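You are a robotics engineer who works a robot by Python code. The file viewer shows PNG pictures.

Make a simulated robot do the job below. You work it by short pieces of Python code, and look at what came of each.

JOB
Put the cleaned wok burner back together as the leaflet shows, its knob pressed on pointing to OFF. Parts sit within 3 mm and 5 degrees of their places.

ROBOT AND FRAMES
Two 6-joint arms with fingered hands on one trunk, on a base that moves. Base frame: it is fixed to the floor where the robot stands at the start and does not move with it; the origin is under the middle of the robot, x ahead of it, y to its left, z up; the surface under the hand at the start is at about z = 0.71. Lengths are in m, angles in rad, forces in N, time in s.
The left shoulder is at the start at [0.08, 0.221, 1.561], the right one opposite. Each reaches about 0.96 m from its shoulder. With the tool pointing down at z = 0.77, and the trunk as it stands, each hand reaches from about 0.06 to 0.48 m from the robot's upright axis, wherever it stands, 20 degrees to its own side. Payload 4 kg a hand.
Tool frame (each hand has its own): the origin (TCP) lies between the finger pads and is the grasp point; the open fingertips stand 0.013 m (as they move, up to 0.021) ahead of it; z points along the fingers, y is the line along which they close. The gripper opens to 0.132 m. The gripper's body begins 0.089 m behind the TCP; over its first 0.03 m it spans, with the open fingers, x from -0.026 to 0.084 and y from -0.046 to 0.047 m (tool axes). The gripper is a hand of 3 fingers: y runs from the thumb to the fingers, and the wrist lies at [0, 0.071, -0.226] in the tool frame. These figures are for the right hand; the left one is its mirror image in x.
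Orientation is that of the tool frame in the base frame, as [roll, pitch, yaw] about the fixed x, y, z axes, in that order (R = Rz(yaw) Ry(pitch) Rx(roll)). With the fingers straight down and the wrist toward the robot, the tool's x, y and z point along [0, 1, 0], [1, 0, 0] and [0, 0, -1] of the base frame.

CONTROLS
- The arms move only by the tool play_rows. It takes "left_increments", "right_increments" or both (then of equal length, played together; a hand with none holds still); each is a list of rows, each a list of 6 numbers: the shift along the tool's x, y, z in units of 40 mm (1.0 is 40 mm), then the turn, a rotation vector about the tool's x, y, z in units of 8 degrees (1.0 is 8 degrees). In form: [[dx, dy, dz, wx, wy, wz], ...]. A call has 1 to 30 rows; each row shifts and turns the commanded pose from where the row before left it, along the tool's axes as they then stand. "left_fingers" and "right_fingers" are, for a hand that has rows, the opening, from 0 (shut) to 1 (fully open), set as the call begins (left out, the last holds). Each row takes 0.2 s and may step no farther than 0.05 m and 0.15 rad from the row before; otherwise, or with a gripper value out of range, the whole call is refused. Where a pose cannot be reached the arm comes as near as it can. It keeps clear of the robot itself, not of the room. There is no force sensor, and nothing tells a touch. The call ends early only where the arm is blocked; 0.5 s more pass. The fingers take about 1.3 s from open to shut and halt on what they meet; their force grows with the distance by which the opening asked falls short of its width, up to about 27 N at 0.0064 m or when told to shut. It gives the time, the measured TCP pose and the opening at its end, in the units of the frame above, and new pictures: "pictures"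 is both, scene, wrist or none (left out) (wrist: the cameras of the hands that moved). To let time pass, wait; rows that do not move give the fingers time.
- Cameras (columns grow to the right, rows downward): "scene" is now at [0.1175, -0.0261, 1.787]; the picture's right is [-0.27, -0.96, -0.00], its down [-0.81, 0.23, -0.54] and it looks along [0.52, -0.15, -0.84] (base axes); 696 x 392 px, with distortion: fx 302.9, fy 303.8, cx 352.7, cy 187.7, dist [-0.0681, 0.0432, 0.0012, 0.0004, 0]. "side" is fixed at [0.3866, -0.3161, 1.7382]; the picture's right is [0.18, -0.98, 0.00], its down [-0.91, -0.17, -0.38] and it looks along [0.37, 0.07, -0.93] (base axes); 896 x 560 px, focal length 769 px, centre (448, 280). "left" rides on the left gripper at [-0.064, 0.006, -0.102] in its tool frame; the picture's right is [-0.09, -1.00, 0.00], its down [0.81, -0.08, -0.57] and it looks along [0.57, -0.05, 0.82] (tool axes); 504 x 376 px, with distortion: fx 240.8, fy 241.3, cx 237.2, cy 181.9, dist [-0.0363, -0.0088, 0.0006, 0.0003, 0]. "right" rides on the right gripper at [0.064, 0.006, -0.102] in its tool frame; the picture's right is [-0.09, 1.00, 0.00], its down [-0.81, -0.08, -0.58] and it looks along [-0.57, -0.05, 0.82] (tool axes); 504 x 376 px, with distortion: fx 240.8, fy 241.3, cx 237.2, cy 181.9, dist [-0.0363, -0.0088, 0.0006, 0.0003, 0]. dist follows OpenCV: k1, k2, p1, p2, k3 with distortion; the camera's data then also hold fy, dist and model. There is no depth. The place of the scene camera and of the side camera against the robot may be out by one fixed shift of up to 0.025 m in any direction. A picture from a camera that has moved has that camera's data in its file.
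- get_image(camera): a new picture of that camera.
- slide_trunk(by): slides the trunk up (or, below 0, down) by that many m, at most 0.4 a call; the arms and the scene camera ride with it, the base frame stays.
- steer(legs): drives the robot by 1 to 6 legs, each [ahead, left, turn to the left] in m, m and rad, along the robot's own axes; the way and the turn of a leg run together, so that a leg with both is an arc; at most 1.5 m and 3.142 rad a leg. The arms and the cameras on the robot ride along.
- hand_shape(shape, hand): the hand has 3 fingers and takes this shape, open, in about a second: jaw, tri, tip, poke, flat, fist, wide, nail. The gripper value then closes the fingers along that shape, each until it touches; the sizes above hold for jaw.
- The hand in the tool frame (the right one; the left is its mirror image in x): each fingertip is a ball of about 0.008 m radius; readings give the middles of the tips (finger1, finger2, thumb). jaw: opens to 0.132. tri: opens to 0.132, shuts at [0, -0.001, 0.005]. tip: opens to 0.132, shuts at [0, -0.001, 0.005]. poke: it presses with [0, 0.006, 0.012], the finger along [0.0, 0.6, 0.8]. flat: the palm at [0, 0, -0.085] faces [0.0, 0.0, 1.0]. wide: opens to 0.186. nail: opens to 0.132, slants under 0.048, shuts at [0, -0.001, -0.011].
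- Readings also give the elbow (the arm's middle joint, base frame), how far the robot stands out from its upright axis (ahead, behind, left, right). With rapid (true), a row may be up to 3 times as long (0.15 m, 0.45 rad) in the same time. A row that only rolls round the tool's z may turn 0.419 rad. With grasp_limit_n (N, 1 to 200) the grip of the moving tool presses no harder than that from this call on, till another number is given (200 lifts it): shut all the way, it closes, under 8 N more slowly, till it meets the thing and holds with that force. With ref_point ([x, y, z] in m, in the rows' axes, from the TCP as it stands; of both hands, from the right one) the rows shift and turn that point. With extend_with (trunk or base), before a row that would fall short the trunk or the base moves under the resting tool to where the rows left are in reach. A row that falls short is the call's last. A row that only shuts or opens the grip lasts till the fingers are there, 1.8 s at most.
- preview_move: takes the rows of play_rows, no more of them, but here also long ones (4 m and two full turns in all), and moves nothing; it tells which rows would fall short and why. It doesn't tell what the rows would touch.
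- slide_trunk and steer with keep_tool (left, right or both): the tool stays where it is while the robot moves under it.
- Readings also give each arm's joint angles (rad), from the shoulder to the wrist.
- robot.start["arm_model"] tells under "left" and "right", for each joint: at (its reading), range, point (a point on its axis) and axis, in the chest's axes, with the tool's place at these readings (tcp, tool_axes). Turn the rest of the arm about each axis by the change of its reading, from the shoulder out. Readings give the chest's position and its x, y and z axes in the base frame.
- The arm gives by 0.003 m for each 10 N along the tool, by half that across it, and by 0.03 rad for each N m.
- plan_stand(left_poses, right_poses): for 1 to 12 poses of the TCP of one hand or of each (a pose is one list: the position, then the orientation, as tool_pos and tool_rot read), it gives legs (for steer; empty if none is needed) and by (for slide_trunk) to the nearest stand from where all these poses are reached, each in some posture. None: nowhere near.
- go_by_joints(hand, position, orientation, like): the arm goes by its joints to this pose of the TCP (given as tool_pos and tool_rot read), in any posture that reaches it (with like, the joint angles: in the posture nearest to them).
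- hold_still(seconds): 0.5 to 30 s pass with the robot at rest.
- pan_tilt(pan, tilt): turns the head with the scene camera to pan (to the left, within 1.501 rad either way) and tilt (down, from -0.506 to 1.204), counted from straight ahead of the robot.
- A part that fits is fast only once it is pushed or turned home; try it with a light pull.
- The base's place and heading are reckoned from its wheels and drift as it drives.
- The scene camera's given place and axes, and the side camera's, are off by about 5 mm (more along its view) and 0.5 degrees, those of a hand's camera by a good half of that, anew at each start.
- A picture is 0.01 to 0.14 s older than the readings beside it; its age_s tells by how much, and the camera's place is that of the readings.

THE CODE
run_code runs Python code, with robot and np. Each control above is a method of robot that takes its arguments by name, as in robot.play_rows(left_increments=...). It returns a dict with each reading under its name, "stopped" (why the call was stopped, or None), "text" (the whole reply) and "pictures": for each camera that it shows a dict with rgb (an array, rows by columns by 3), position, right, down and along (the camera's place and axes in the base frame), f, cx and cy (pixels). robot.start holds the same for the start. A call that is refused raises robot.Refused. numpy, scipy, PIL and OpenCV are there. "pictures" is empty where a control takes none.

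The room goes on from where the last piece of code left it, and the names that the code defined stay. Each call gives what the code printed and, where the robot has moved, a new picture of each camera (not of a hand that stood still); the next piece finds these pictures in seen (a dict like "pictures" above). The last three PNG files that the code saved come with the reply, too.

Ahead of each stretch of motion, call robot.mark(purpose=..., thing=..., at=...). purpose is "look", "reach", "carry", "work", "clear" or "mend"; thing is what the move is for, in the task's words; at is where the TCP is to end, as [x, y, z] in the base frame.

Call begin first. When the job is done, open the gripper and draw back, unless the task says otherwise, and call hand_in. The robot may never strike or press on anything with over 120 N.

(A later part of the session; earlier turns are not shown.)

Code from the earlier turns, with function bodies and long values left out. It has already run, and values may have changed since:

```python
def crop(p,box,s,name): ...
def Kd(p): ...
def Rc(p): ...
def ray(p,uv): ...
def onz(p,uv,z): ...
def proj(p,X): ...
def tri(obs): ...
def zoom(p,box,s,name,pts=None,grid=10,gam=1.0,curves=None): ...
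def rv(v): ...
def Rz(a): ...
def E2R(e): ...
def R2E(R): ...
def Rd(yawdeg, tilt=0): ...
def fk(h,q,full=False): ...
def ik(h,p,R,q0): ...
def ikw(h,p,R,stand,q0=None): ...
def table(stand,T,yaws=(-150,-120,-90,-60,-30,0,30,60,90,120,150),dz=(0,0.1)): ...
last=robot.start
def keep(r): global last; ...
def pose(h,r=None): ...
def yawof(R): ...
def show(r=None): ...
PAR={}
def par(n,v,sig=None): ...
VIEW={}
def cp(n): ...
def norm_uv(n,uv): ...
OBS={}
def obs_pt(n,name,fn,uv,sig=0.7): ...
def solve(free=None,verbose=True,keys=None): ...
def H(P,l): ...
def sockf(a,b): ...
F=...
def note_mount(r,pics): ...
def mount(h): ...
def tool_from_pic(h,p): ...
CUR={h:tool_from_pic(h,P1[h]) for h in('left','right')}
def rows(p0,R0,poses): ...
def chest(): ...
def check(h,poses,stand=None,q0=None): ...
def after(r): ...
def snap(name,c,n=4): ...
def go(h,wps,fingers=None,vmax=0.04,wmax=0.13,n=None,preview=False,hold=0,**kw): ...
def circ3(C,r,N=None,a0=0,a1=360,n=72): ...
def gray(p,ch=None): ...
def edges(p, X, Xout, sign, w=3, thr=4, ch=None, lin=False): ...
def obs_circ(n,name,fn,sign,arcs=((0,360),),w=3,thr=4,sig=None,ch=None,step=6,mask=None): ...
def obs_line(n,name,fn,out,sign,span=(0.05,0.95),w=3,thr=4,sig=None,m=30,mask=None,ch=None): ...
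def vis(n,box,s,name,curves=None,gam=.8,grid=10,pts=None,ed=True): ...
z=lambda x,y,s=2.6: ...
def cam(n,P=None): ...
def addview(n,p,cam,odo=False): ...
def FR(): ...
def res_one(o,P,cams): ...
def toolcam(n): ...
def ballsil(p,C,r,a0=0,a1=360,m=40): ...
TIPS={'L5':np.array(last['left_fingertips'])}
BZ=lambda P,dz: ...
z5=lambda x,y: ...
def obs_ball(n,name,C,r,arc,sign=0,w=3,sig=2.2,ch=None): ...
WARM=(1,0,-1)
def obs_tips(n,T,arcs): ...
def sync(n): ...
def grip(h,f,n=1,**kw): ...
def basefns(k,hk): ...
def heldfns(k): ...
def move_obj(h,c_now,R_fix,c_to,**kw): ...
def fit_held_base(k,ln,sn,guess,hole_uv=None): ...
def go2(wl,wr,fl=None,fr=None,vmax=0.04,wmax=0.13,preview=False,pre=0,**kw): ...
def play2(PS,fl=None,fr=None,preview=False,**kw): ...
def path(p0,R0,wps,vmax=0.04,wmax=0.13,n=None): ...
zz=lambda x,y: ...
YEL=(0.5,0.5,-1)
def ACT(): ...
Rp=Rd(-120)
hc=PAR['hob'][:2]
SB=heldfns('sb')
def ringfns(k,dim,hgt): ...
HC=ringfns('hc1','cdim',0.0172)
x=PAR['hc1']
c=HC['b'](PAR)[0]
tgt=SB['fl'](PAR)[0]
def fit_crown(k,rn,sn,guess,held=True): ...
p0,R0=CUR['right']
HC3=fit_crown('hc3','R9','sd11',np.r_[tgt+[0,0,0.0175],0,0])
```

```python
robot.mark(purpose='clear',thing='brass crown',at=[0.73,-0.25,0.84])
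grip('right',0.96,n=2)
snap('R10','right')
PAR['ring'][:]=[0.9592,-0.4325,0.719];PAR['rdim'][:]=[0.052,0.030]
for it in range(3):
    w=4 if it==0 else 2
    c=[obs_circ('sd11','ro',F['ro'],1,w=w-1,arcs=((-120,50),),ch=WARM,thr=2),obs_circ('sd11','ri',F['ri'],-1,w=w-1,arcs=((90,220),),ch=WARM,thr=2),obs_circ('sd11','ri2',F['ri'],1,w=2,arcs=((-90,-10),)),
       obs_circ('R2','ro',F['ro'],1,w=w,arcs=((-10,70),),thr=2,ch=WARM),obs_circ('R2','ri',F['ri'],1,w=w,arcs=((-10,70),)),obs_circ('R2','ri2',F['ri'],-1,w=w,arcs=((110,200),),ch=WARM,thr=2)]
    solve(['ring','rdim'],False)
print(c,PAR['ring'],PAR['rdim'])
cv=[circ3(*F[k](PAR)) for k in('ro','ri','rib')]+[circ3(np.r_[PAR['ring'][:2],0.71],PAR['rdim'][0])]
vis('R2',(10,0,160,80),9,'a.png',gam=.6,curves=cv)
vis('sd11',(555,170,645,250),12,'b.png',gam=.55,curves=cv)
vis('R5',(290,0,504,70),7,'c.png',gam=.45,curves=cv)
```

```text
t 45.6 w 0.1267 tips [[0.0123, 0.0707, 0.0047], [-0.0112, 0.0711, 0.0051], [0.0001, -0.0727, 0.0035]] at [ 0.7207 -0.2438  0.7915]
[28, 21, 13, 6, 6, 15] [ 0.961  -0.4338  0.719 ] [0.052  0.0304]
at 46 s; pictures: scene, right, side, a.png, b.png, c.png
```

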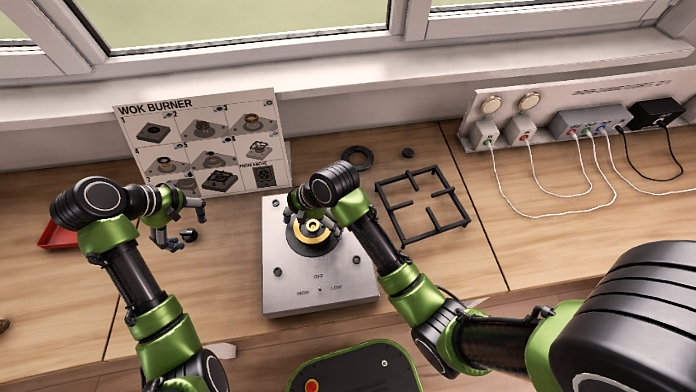

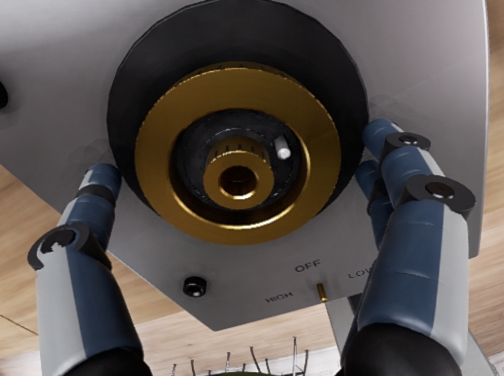

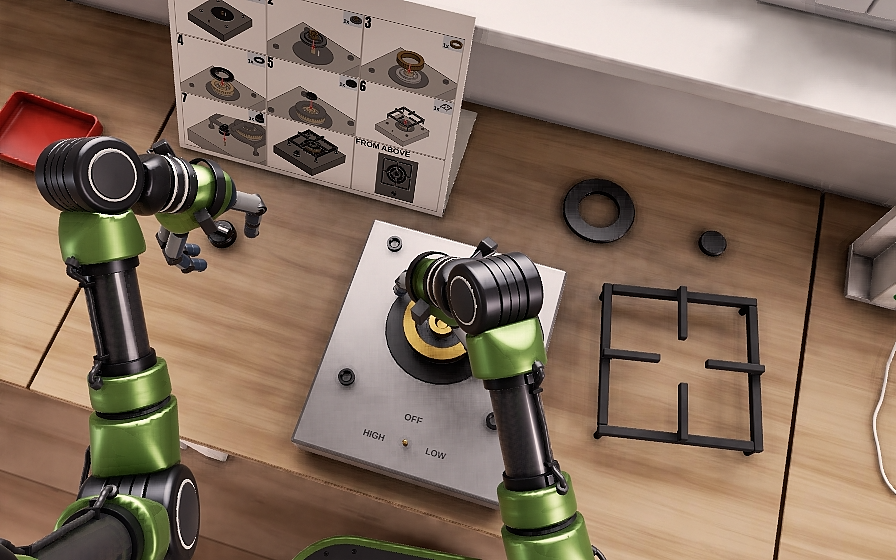

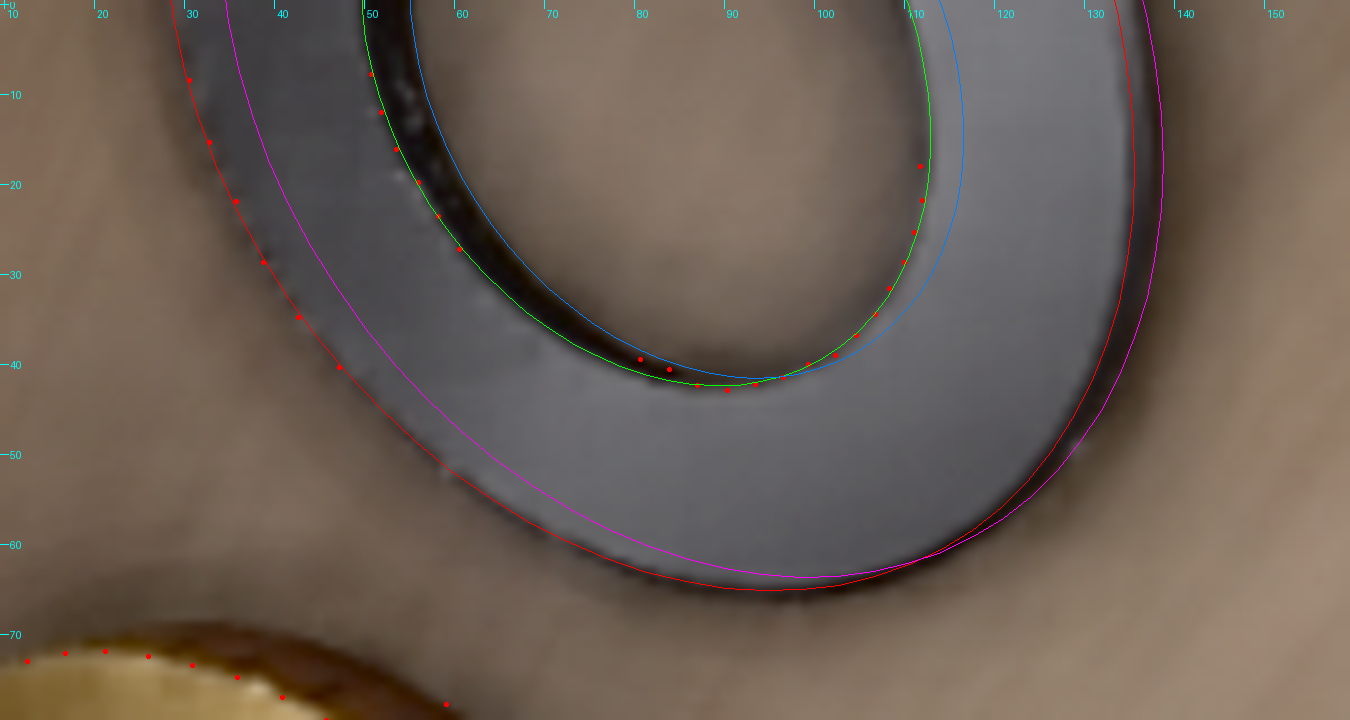

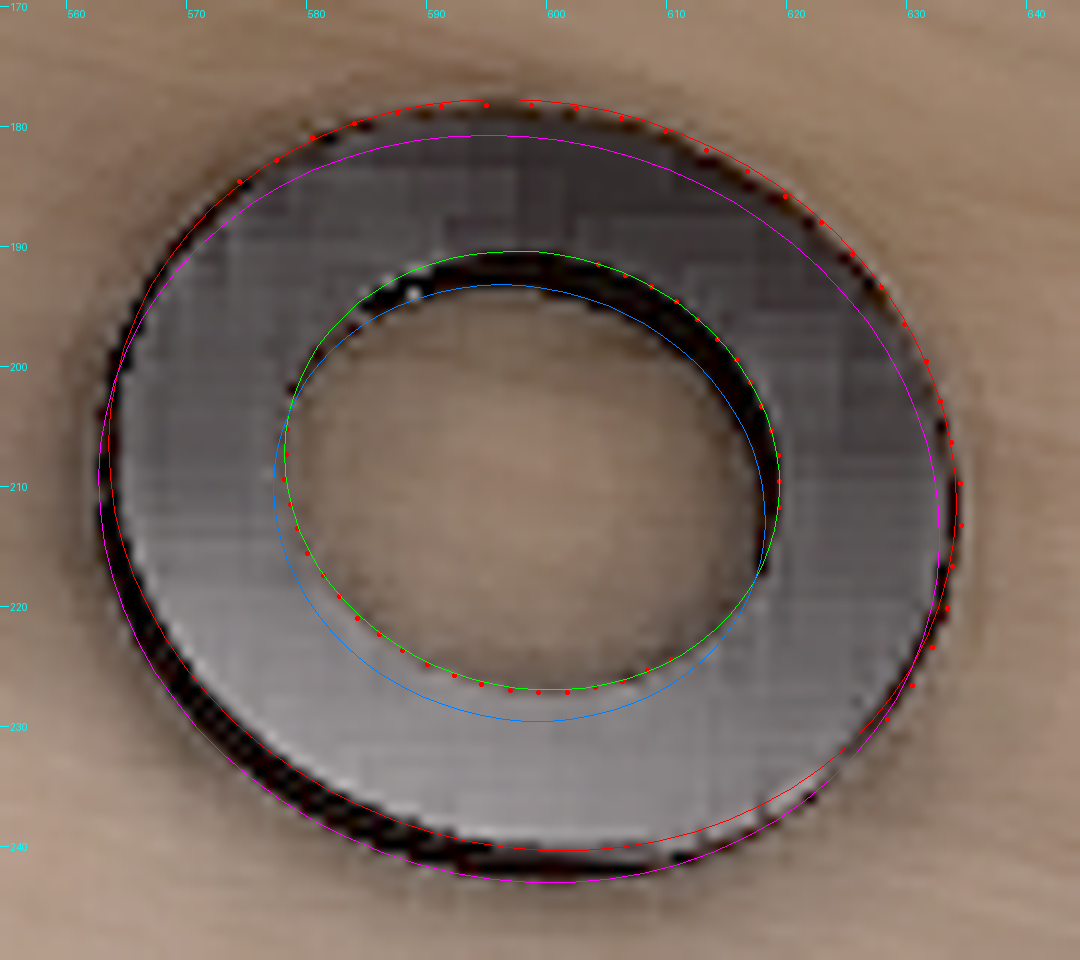

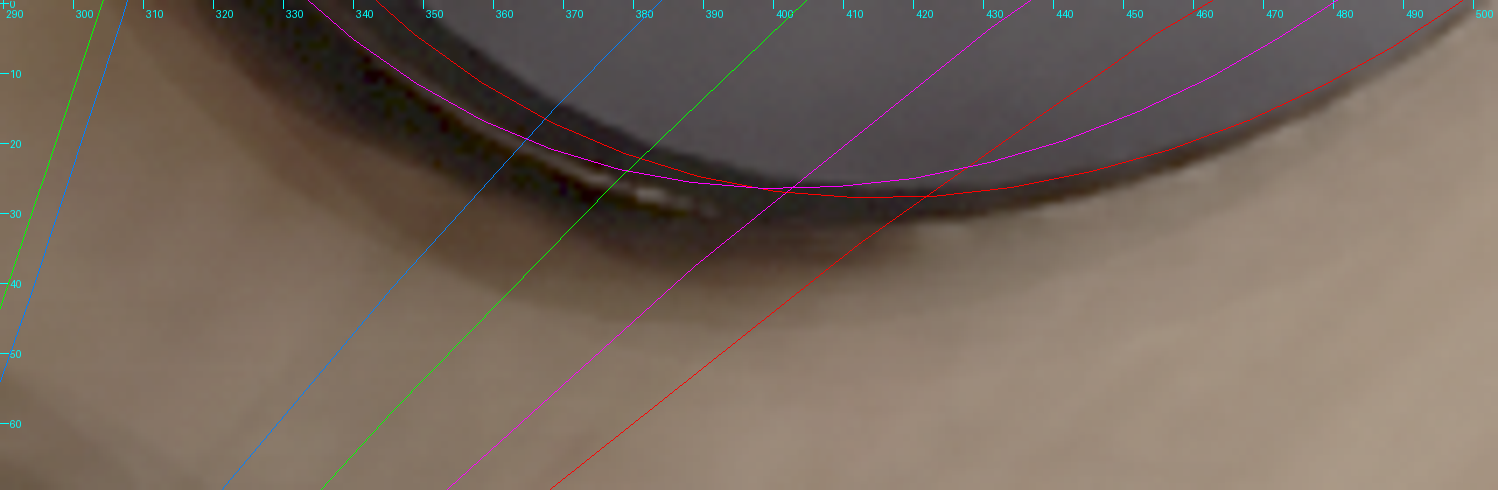

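```python
snap('sc2','scene')
zoom(VIEW['sc2']['p'],(240,40,480,330),4.5,'a.png',grid=20,gam=.8,pts=proj(cp('sc2'),np.array([F[k](PAR) for k in('sFL','sFR','sNL','sNR','cFL','cNL','cNR','cFR')]+[PAR['cap']])))
zoom(VIEW['sd11']['p'],(470,0,800,200),4,'b.png',grid=20,gam=.9)
```

```text
at 46 s; pictures: a.png, b.png
```

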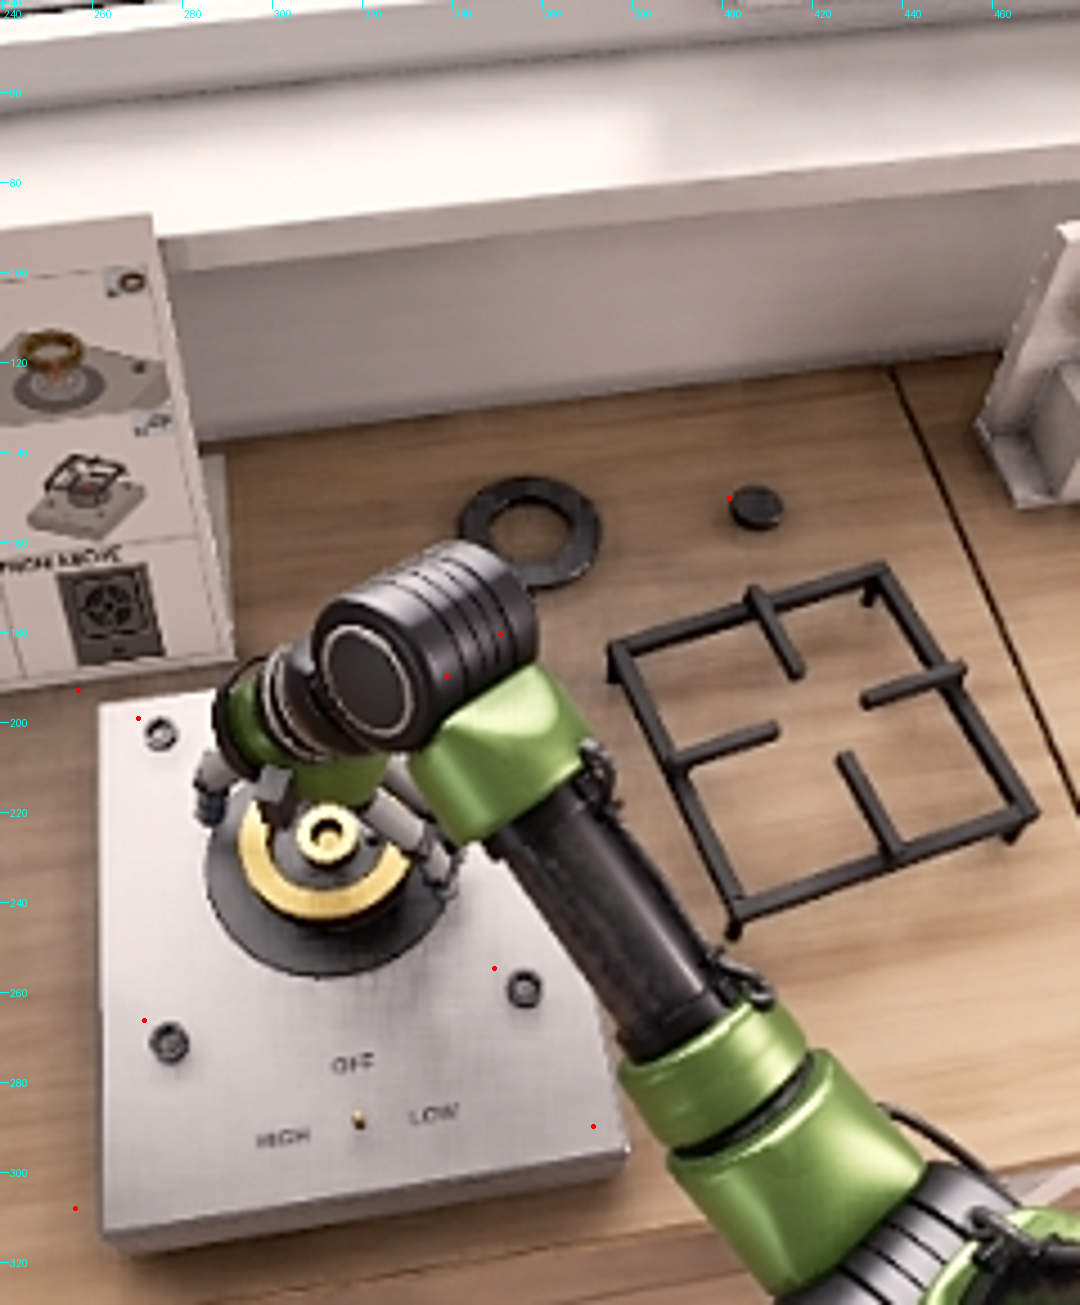

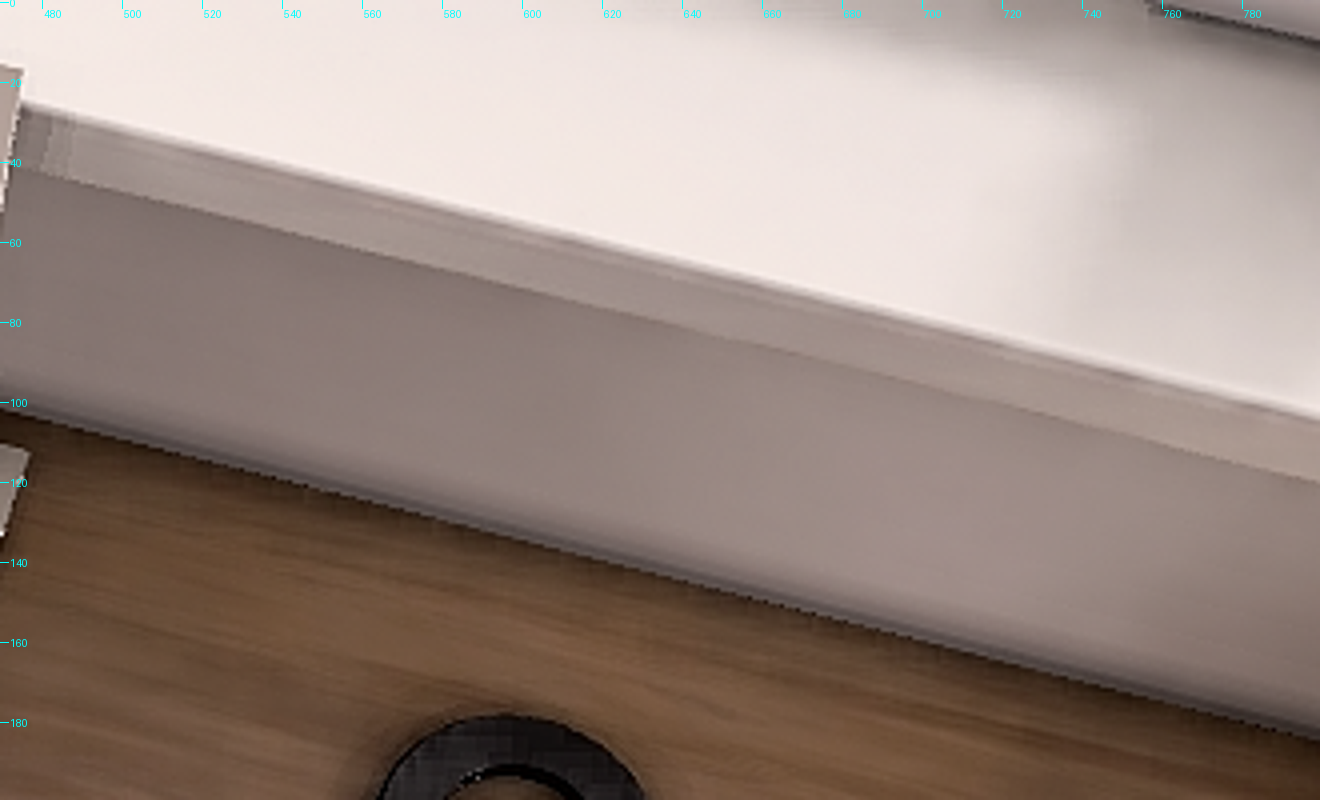

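```python
zz=lambda x,y:(240+x/4.5-.5,40+y/4.5-.5)
for k,uv in dict(sFL=zz(160,733),sNL=zz(169,1043),sNR=zz(524,989),cFL=zz(98,704),cNL=zz(102,1233),cNR=zz(630,1149),spin=zz(359,1117)).items(): obs_pt('sc2',k,F[k],uv,.5)
obs_pt('sc2','ring',lambda P:P['ring'],zz(531,530),.6)
obs_pt('sc2','flap',lambda P:np.array([1.0993,-0.2251,0.712]),zz(224,456),.7)
solve(['c_scene'],True,keys=lambda q:q[0]=='sc2')
def plane(p,a,b): v=ray(p,[a,b]);n=np.cross(v[0],v[1]);return n,n@p['position']
z4=lambda x,y:(470+x/4-.5,y/4-.5)
for nm,(a,b),(c,d) in [('top',(zz(170,237),zz(1070,145)),(z4(30,103),z4(1310,415))),('bottom',(zz(175,274),zz(1070,181)),(z4(30,168),z4(1310,481))),('tableback',(zz(210,441),zz(990,352)),(z4(30,415),z4(1310,741)))]:
    n1,d1=plane(cp('sc2'),a,b);n2,d2=plane(cp('sd11'),c,d)
    print(nm,[np.linalg.solve(np.array([n1,n2,[0,1,0]]),[d1,d2,y]) for y in(-0.35,-0.5,-0.65)])
print('cap',tri([(cp('sc2'),zz(757,505)),(cp('sd11'),(712.3,242))]))
```

```text
c_scene [ 0.0156  0.0126 -0.0071  0.0028 -0.0012  0.001 ] +- [3.1 4.3 3.3 4.5 4.9 3.4]
sc2/sFL 0.18; sc2/sNL 0.22; sc2/sNR 0.27; sc2/cFL 0.35; sc2/cNL 0.27; sc2/cNR 0.37; sc2/spin 0.13; sc2/ring 0.22; sc2/flap 0.63
top [array([ 1.0546, -0.35  ,  0.9463]), array([ 1.0342, -0.5   ,  0.9489]), array([ 1.0139, -0.65  ,  0.9515])]
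bottom [array([ 1.0514, -0.35  ,  0.9199]), array([ 1.0323, -0.5   ,  0.9214]), array([ 1.0131, -0.65  ,  0.923 ])]
tableback [array([ 1.1038, -0.35  ,  0.7103]), array([ 1.085 , -0.5   ,  0.7113]), array([ 1.0663, -0.65  ,  0.7123])]
cap (array([ 0.9323, -0.5992,  0.7255]), [array([0.1, 0. ]), array([-0.2, -0.1])])
at 46 s; pictures: none, as the robot has not moved
```

```python
C=PAR['ring'];Rg=Rd(-146);p0,R0=CUR['right']
robot.mark(purpose='reach',thing='ring cap',at=[C[0],C[1],0.7225])
go('right',[(p0+[0.002,-0.002,0.035],R0),([0.84,-0.36,0.84],Rd(-135)),([0.935,-0.42,0.80],Rd(-145)),([C[0],C[1],0.757],Rg)],fingers=0.97)
snap('R11','right');TIPS['R11']=np.array(last['right_fingertips']);snap('sd12','side')
cv=[circ3(*F[k](PAR)) for k in('ro','ri','rib')]+[circ3(np.r_[PAR['ring'][:2],0.71],PAR['rdim'][0])]
vis('R11',(100,10,400,250),4.5,'a.png',gam=.55,curves=cv,grid=20)
```

```text
right t 48.4 at [ 0.9615 -0.4355  0.7592] yaw -145.83 z [-0.0025 -0.004  -1.    ] err mm [ 0.4 -1.7  2.2] w 0.1276
at 48 s; pictures: scene, right, side, a.png
```

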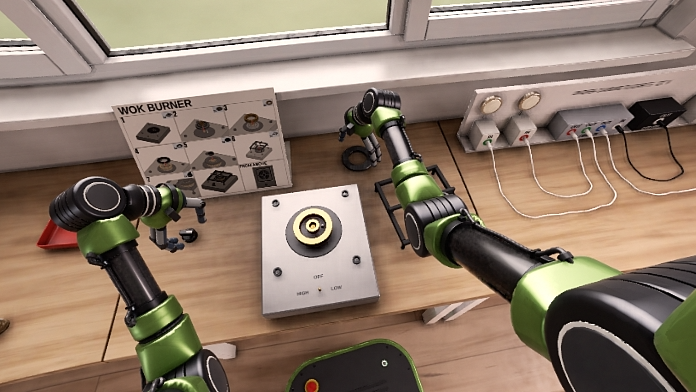

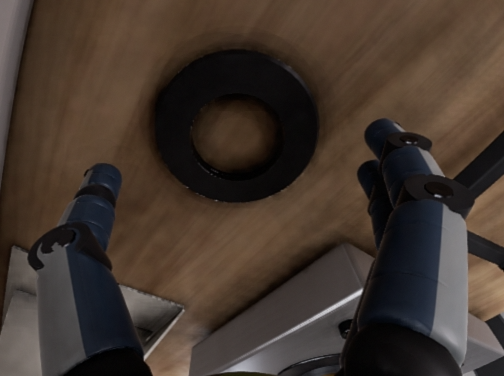

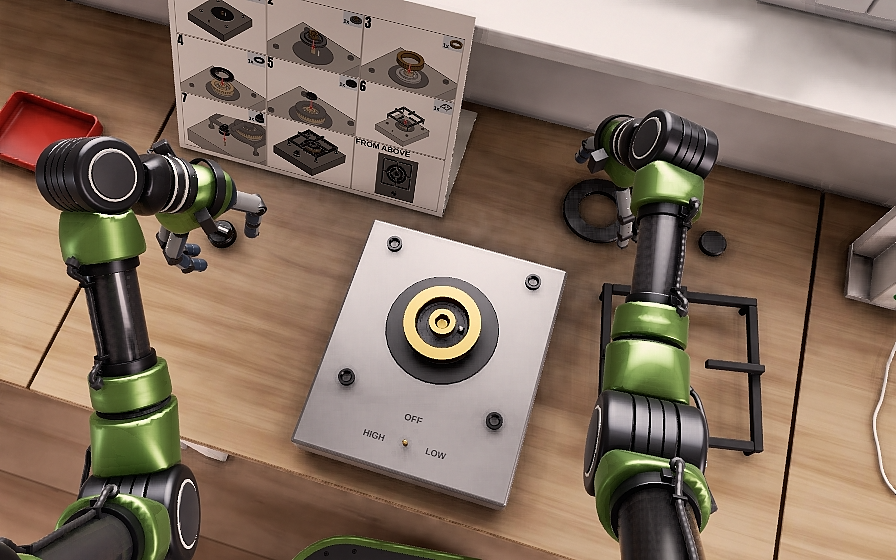

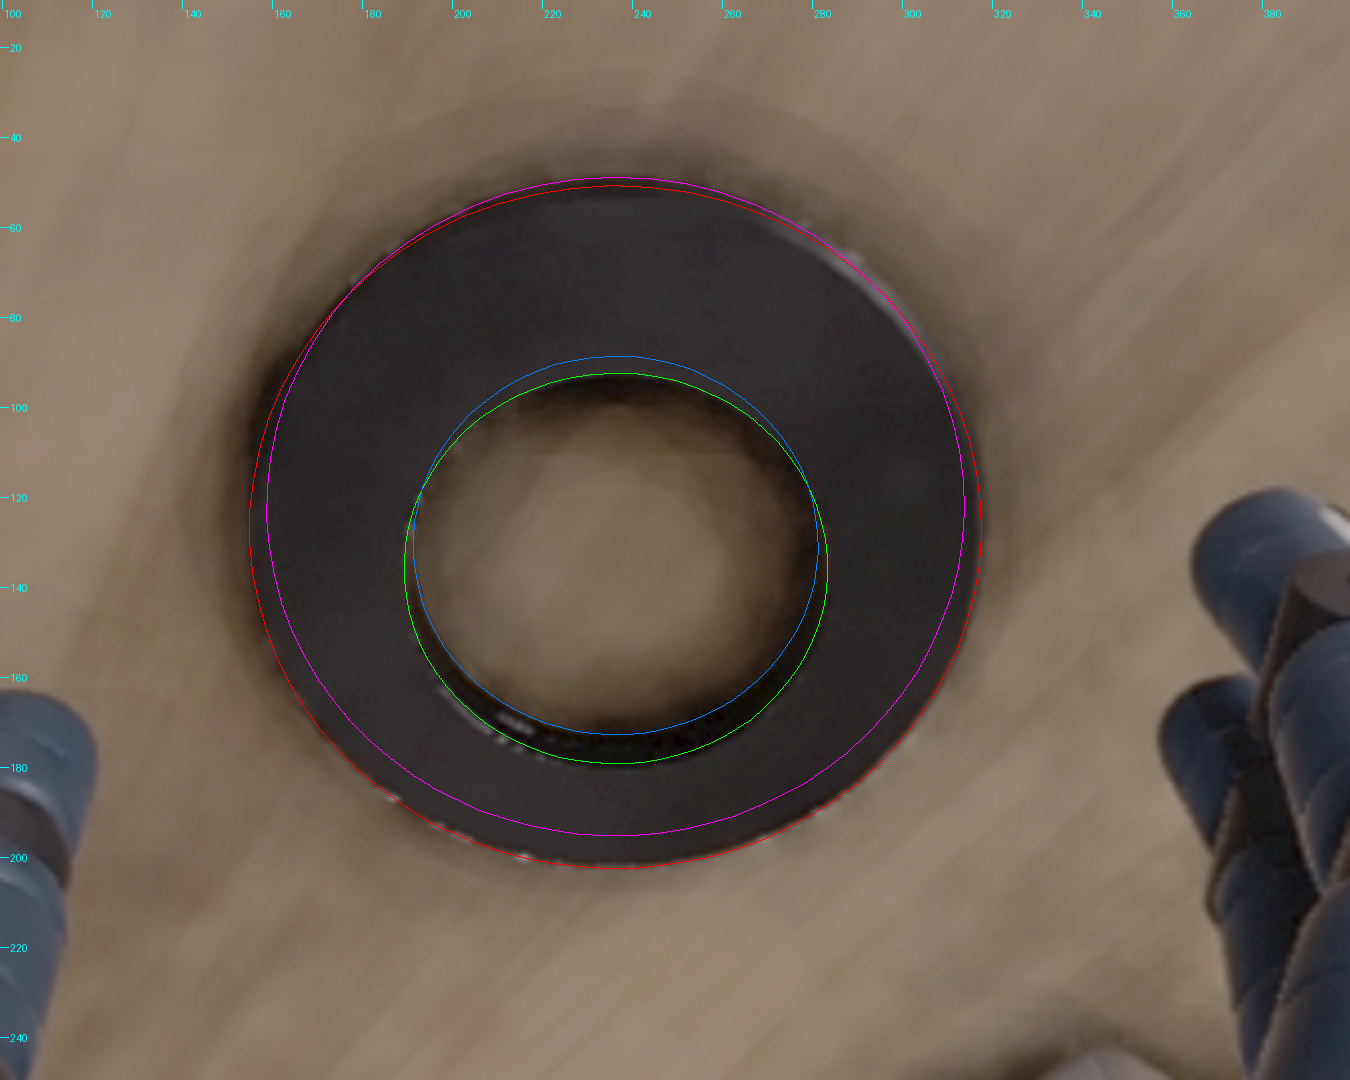

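```python
par('rch',[0.0017],[.001]);F['ro']=lambda P:(P['ring']-[0,0,P['rch'][0]],P['rdim'][0])
for it in range(2):
    c=[obs_circ('R11','ro',F['ro'],1,w=3,arcs=((-170,-90),(40,190)),ch=WARM,thr=1.5),obs_circ('R11','ri',F['ri'],1,w=3,arcs=((70,190),),thr=1),obs_circ('R11','ri2',F['ri'],-1,w=3,arcs=((-110,0),),thr=1.5,ch=WARM)]
    solve(['ring','rdim','rch','v_R11'],False)
print(c,PAR['ring'],PAR['rdim'],PAR['rch'],PAR['v_R11'],sync('R11'))
C=PAR['ring'];pg=np.r_[C[:2],0.7225]
go('right',[(pg+[0,0,0.02],Rg),(pg,Rg)],vmax=0.012)
snap('R12','right')
cv=[circ3(*F[k](PAR)) for k in('ro','ri','rib')]
for it in range(2):
    c=[obs_circ('R12','ro',F['ro'],1,w=5-2*it,arcs=((-130,10),(70,185)),ch=WARM,thr=1.5),obs_circ('R12','ri2',F['ri'],-1,w=5-2*it,arcs=((-110,0),),thr=1.5,ch=WARM)]
    solve(['v_R12'],False)
print(c,sync('R12'),PAR['v_R12'],last['right_fingertips'])
vis('R12',(80,30,410,270),4.2,'a.png',gam=.55,curves=cv,grid=20)
```

```text
[38, 20, 8] [ 0.9608 -0.4338  0.7193] [0.0522 0.0302] [0.0015] [-0.0001  0.0004 -0.0014 -0.0002  0.0003 -0.0001] (array([ 0.9614, -0.4351,  0.7577]), array([[ 0.5616, -0.8274, -0.0027],
       [-0.8274, -0.5616, -0.0042],
       [ 0.002 ,  0.0047, -1.    ]]))
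right t 49.7 at [ 0.9607 -0.4332  0.7226] yaw -145.80 z [-0.0006 -0.0024 -1.    ] err mm [-0.1  0.6  0.1] w 0.1276
[40, 9] (array([ 0.9608, -0.4322,  0.7214]), array([[ 0.5618, -0.8273, -0.0023],
       [-0.8273, -0.5618, -0.0007],
       [-0.0008,  0.0023, -1.    ]])) [ 0.0002  0.0008 -0.0013  0.0017  0.0018 -0.0003] [[0.0115, 0.0724, 0.0053], [-0.0118, 0.0721, 0.0054], [0.0001, -0.0727, 0.0035]]
at 50 s; pictures: scene, right, side, a.png
```

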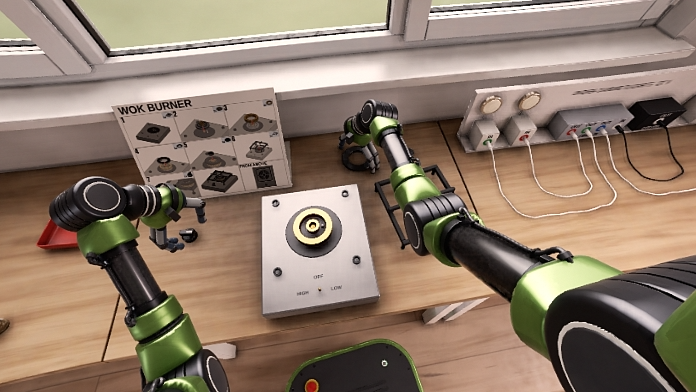

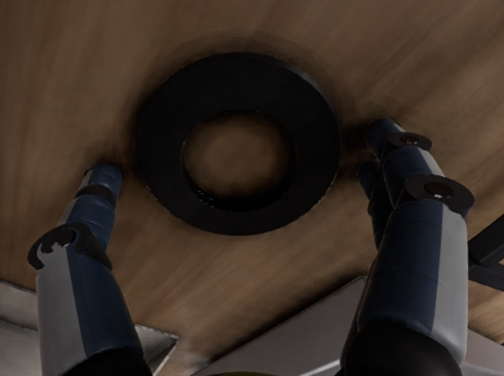

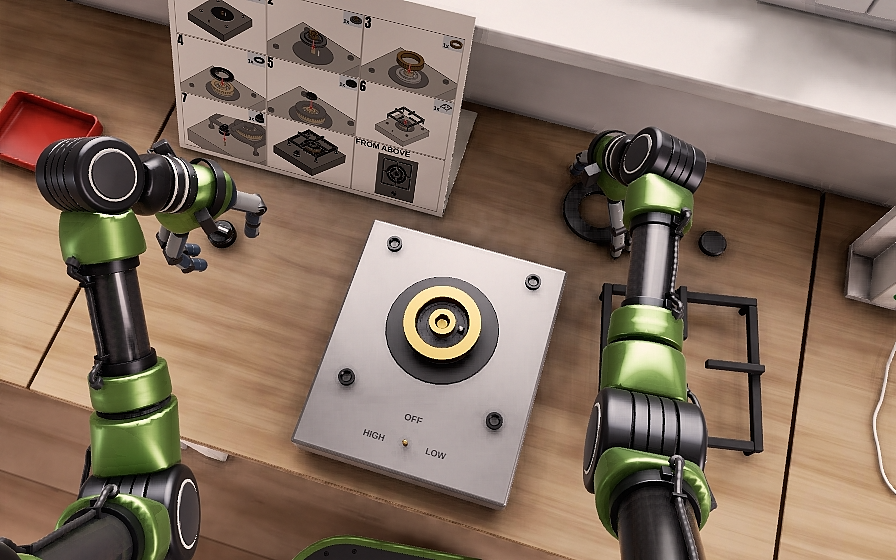

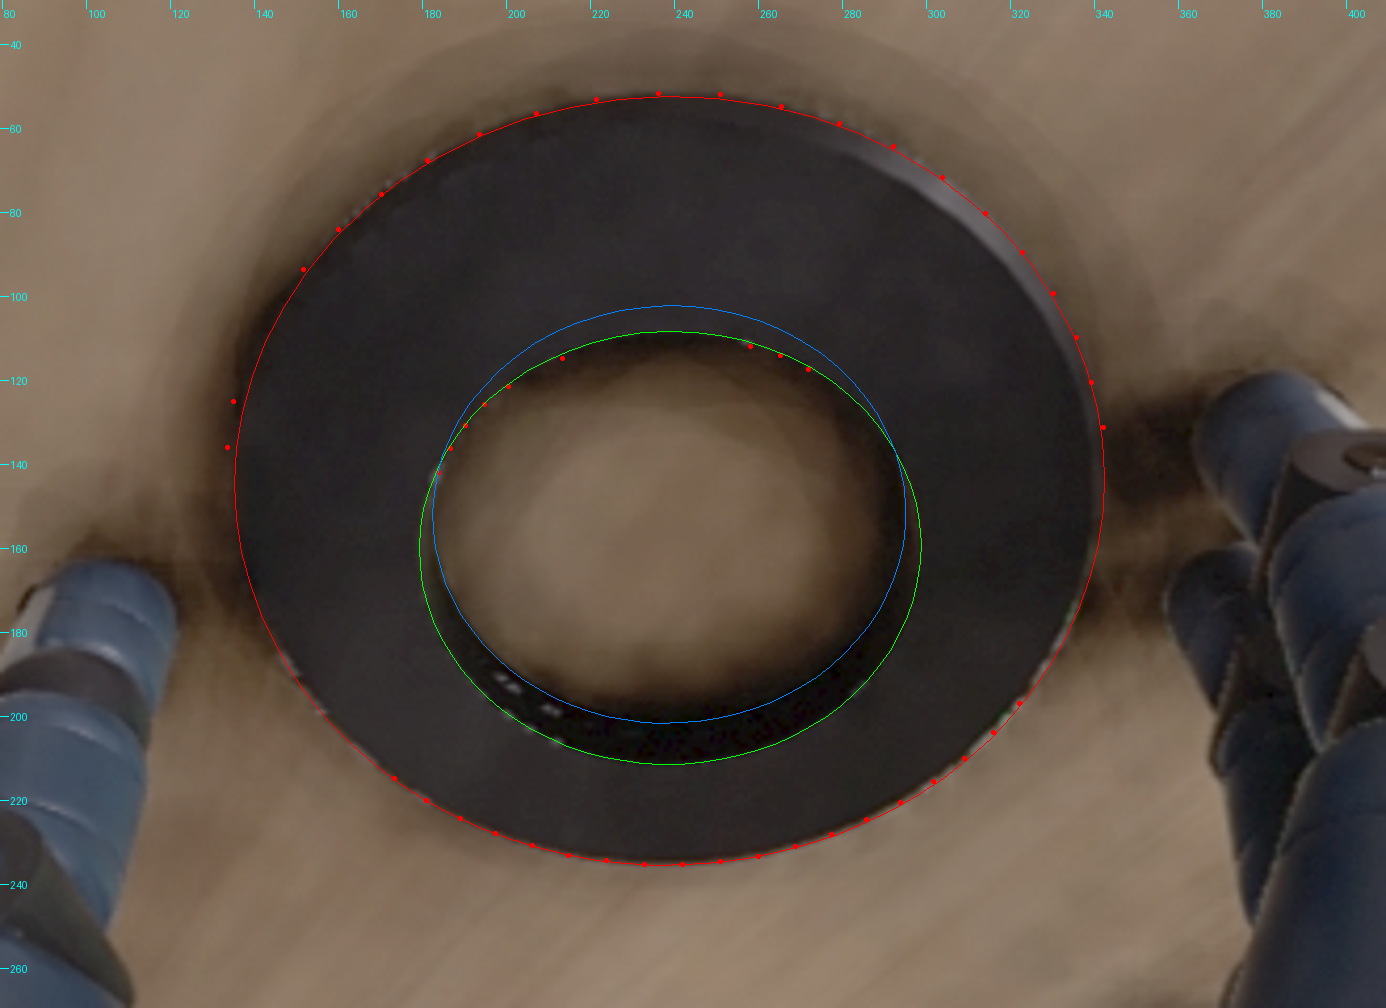

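```python
r=after(robot.play_rows(right_increments=[[0,0,0.02,0,0,0],[0]*6,[0]*6],right_fingers=0.0,grasp_limit_n=12,pictures='wrist'))
print(r['time'],r['right_grip_width'],r['right_fingertips'],CUR['right'][0])
snap('R13','right')
vis('R13',(80,30,410,270),4.2,'a.png',gam=.55,curves=cv,grid=20)
```

```text
51.2 0.0982 [[0.013, 0.058, 0.0055], [-0.012, 0.0578, 0.0054], [-0.0002, -0.0601, 0.0047]] [ 0.9608 -0.4337  0.7235]
at 51 s; pictures: scene, right, side, a.png
```

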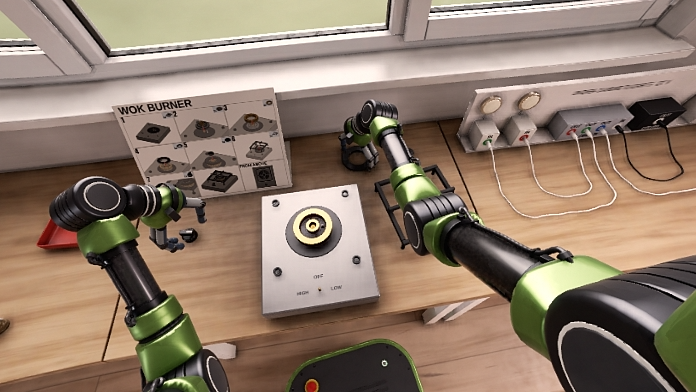

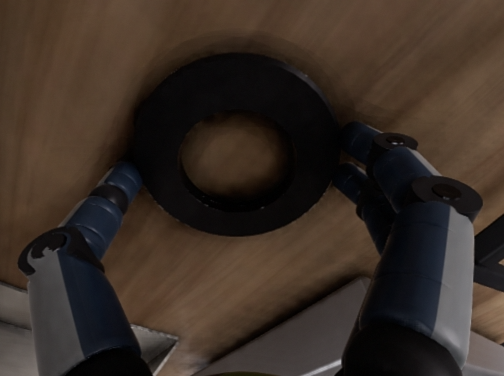

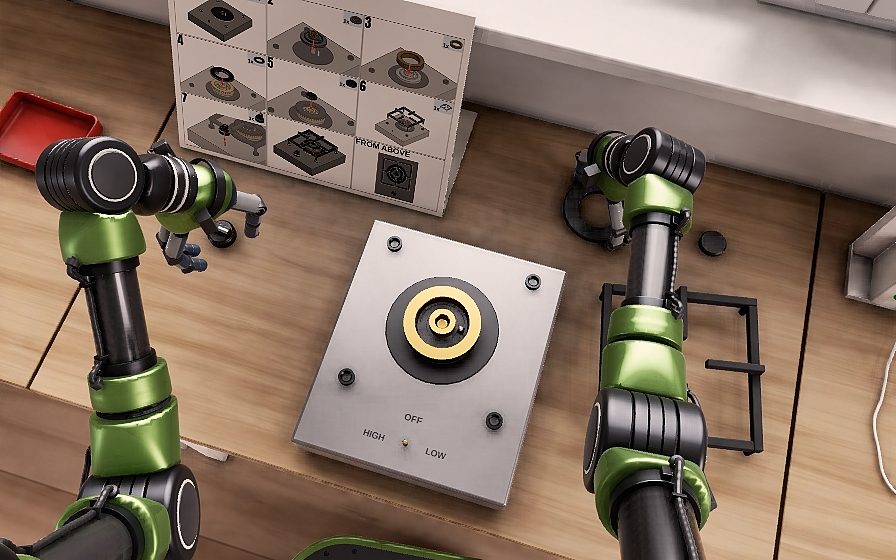

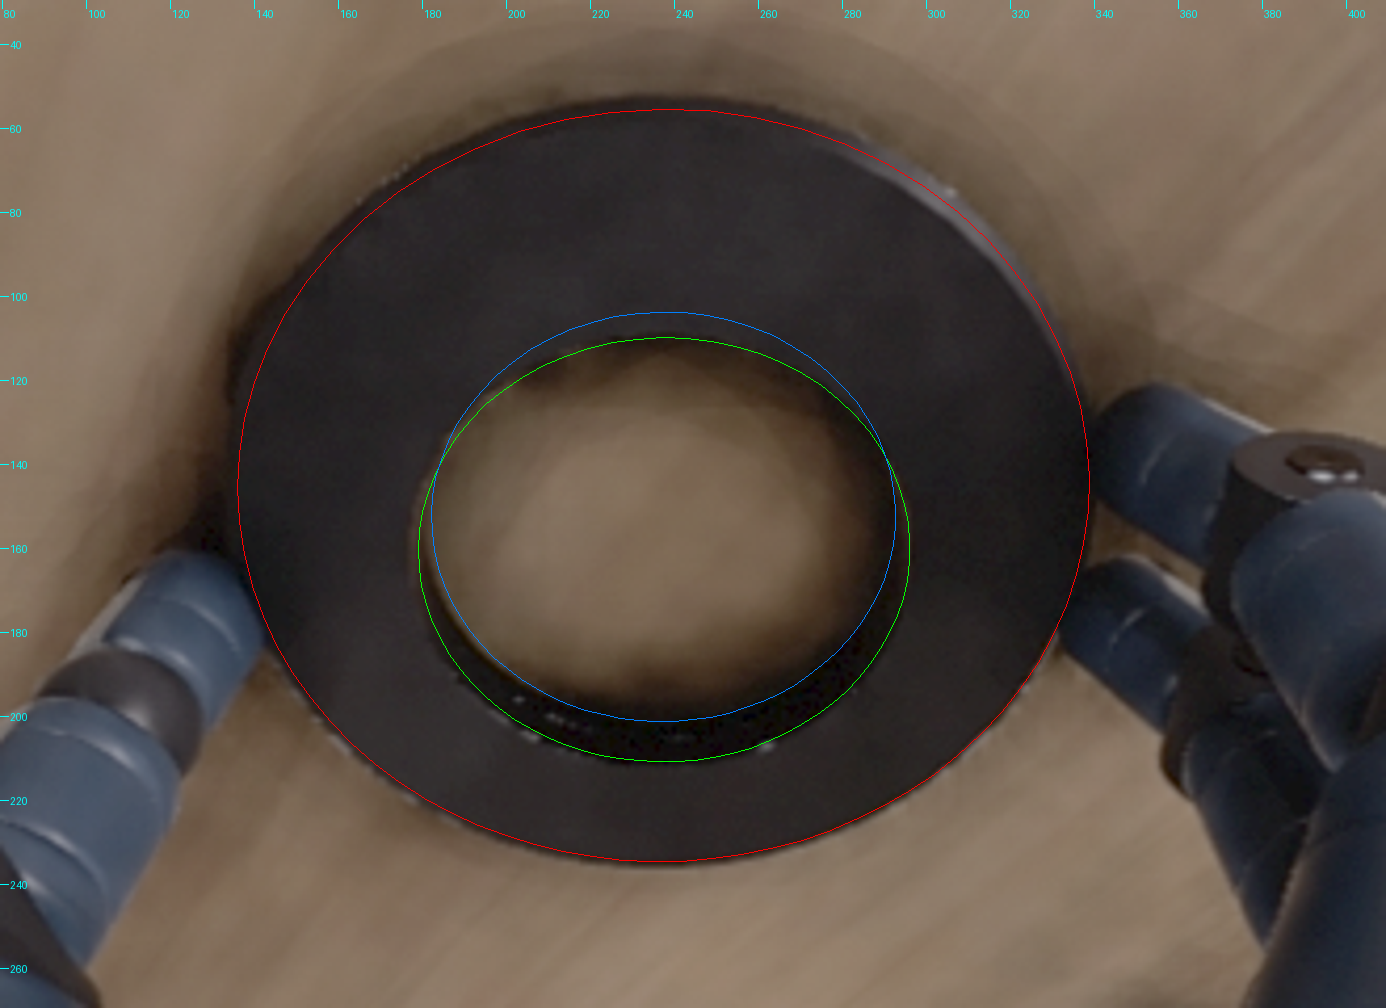

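```python
p0,R0=CUR['right'];p0=p0.copy();p0[2]=0.7215;CUR['right']=(p0,R0)
robot.mark(purpose='carry',thing='ring cap',at=[hc[0],hc[1],0.805])
go('right',[(p0+[0,0,0.012],R0),(p0+[-0.004,0.002,0.035],R0)],vmax=0.009)
snap('R14','right')
a=VIEW['R13']['p']['rgb'];b=VIEW['R14']['p']['rgb']
zoom(np.concatenate([a[30:270,80:410],b[30:270,80:410]],1),(0,0,660,240),2.2,'a.png',gam=.55,grid=0)
```

```text
right t 52.8 at [ 0.9572 -0.4313  0.7572] yaw -146.35 z [ 0.0035  0.0013 -1.    ] err mm [0.3 0.5 0.7] w 0.0973
at 53 s; pictures: scene, right, side, a.png
```

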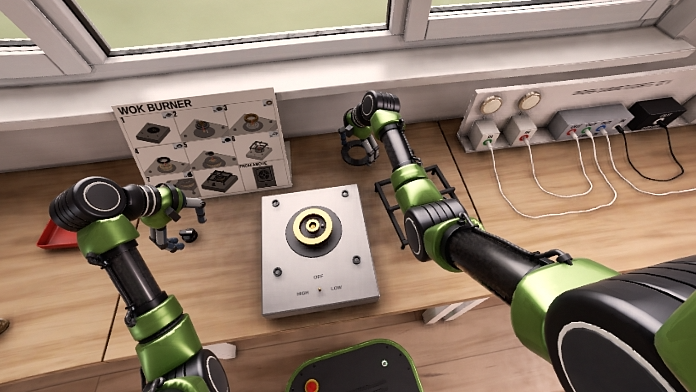

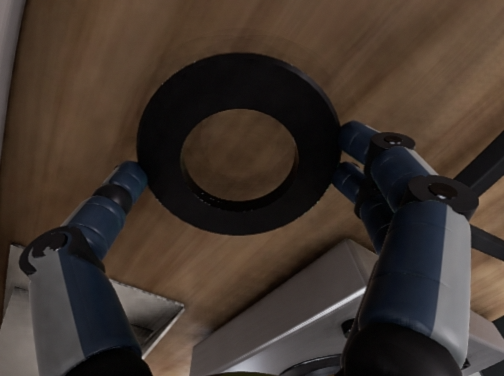

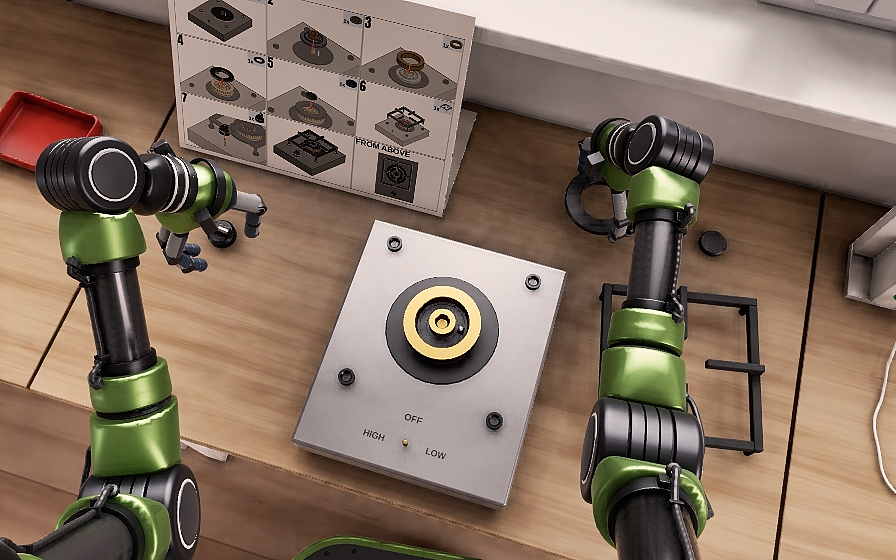

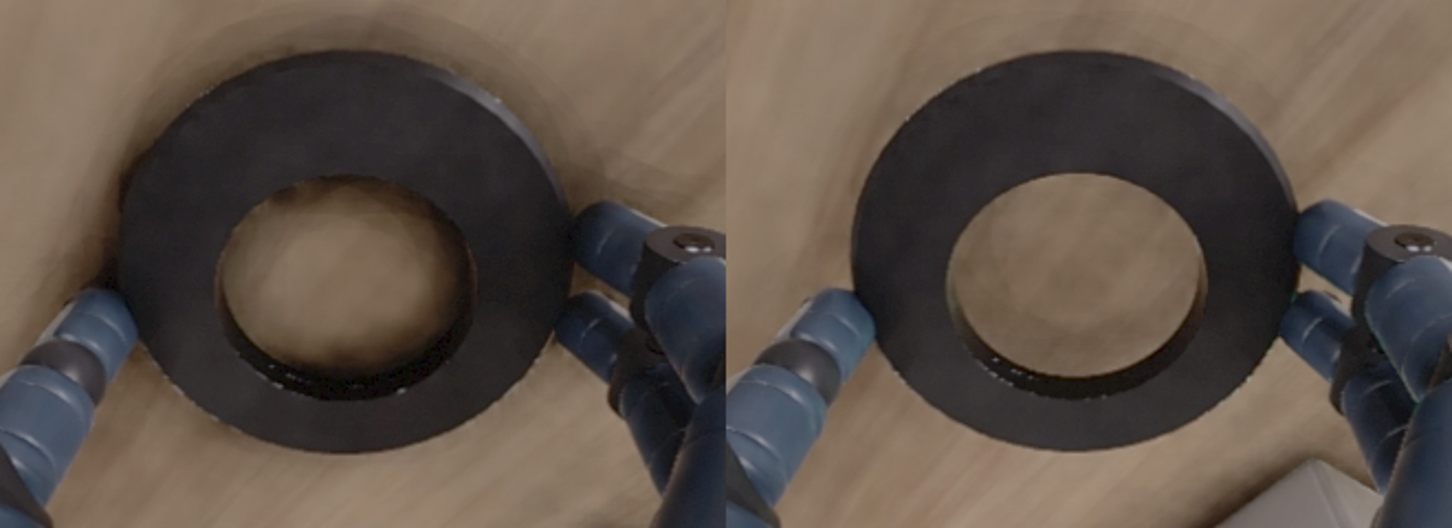

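```python
def capfns(k):
    def T(P): x=P[k];return x[:3],rv([x[3],x[4],0])[:,2]
    return dict(o=lambda P:(T(P)[0]-P['rch'][0]*T(P)[1],P['rdim'][0],T(P)[1]),i=lambda P:(T(P)[0],P['rdim'][1],T(P)[1]),ib=lambda P:(T(P)[0]-0.0098*T(P)[1],P['rdim'][1],T(P)[1]))
p0,R0=CUR['right'];par('hr0',np.r_[p0-[0,0,0.003],0,0],[.01,.01,.01,.05,.05]);HR=capfns('hr0')
for it in range(3):
    c=[obs_circ('R14','o',HR['o'],1,w=5-it,arcs=((-130,-90),(-25,10),(70,185))),obs_circ('R14','i',HR['i'],-1,w=5-it,arcs=((-115,5),)),obs_circ('R14','ib',HR['ib'],-1,w=5-it,arcs=((70,180),))]
    solve(['hr0'],False,keys=lambda q:q[0]=='R14')
for q in list(OBS):
    if q[0]=='R14': OBS.pop(q)
C,_,N=HR['i'](PAR);inT=(R0.T@(C-p0),R0.T@N);print(c,PAR['hr0'],inT)
vis('R14',(80,30,410,270),4.2,'a.png',gam=.55,curves=[circ3(*HR[k](PAR)) for k in HR],grid=20)
tgt=SB['c'](PAR)[:2];pp=np.r_[tgt,0.822]-Rp@inT[0]
go('right',[([0.93,-0.415,0.805],Rd(-144)),([0.83,-0.33,0.84],Rd(-132)),(pp,Rp)],vmax=0.028)
snap('R15','right');snap('sd13','side')
p0,R0=CUR['right'];N=R0@inT[1];par('hr1',np.r_[p0+R0@inT[0],-N[1],N[0]],[.01,.01,.01,.05,.05]);HR=capfns('hr1')
vis('R15',(80,0,410,270),4.2,'b.png',gam=.55,curves=[circ3(*HR[k](PAR)) for k in HR]+[circ3(*SB['top'](PAR)),circ3(*F['disc'](PAR)),circ3(*HC3['i'](PAR))],grid=20)
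```

```text
[28, 20, 18] [ 0.9571 -0.4327  0.7544  0.008  -0.0138] (array([0.0011, 0.0009, 0.0028]), array([-0.0001,  0.0123, -0.9999]))
right t 56.2 at [ 0.7185 -0.2427  0.8248] yaw -119.75 z [ 0.0015 -0.0018 -1.    ] err mm [-0.8 -1.3 -0. ] w 0.0
at 56 s; pictures: scene, right, side, a.png, b.png
```

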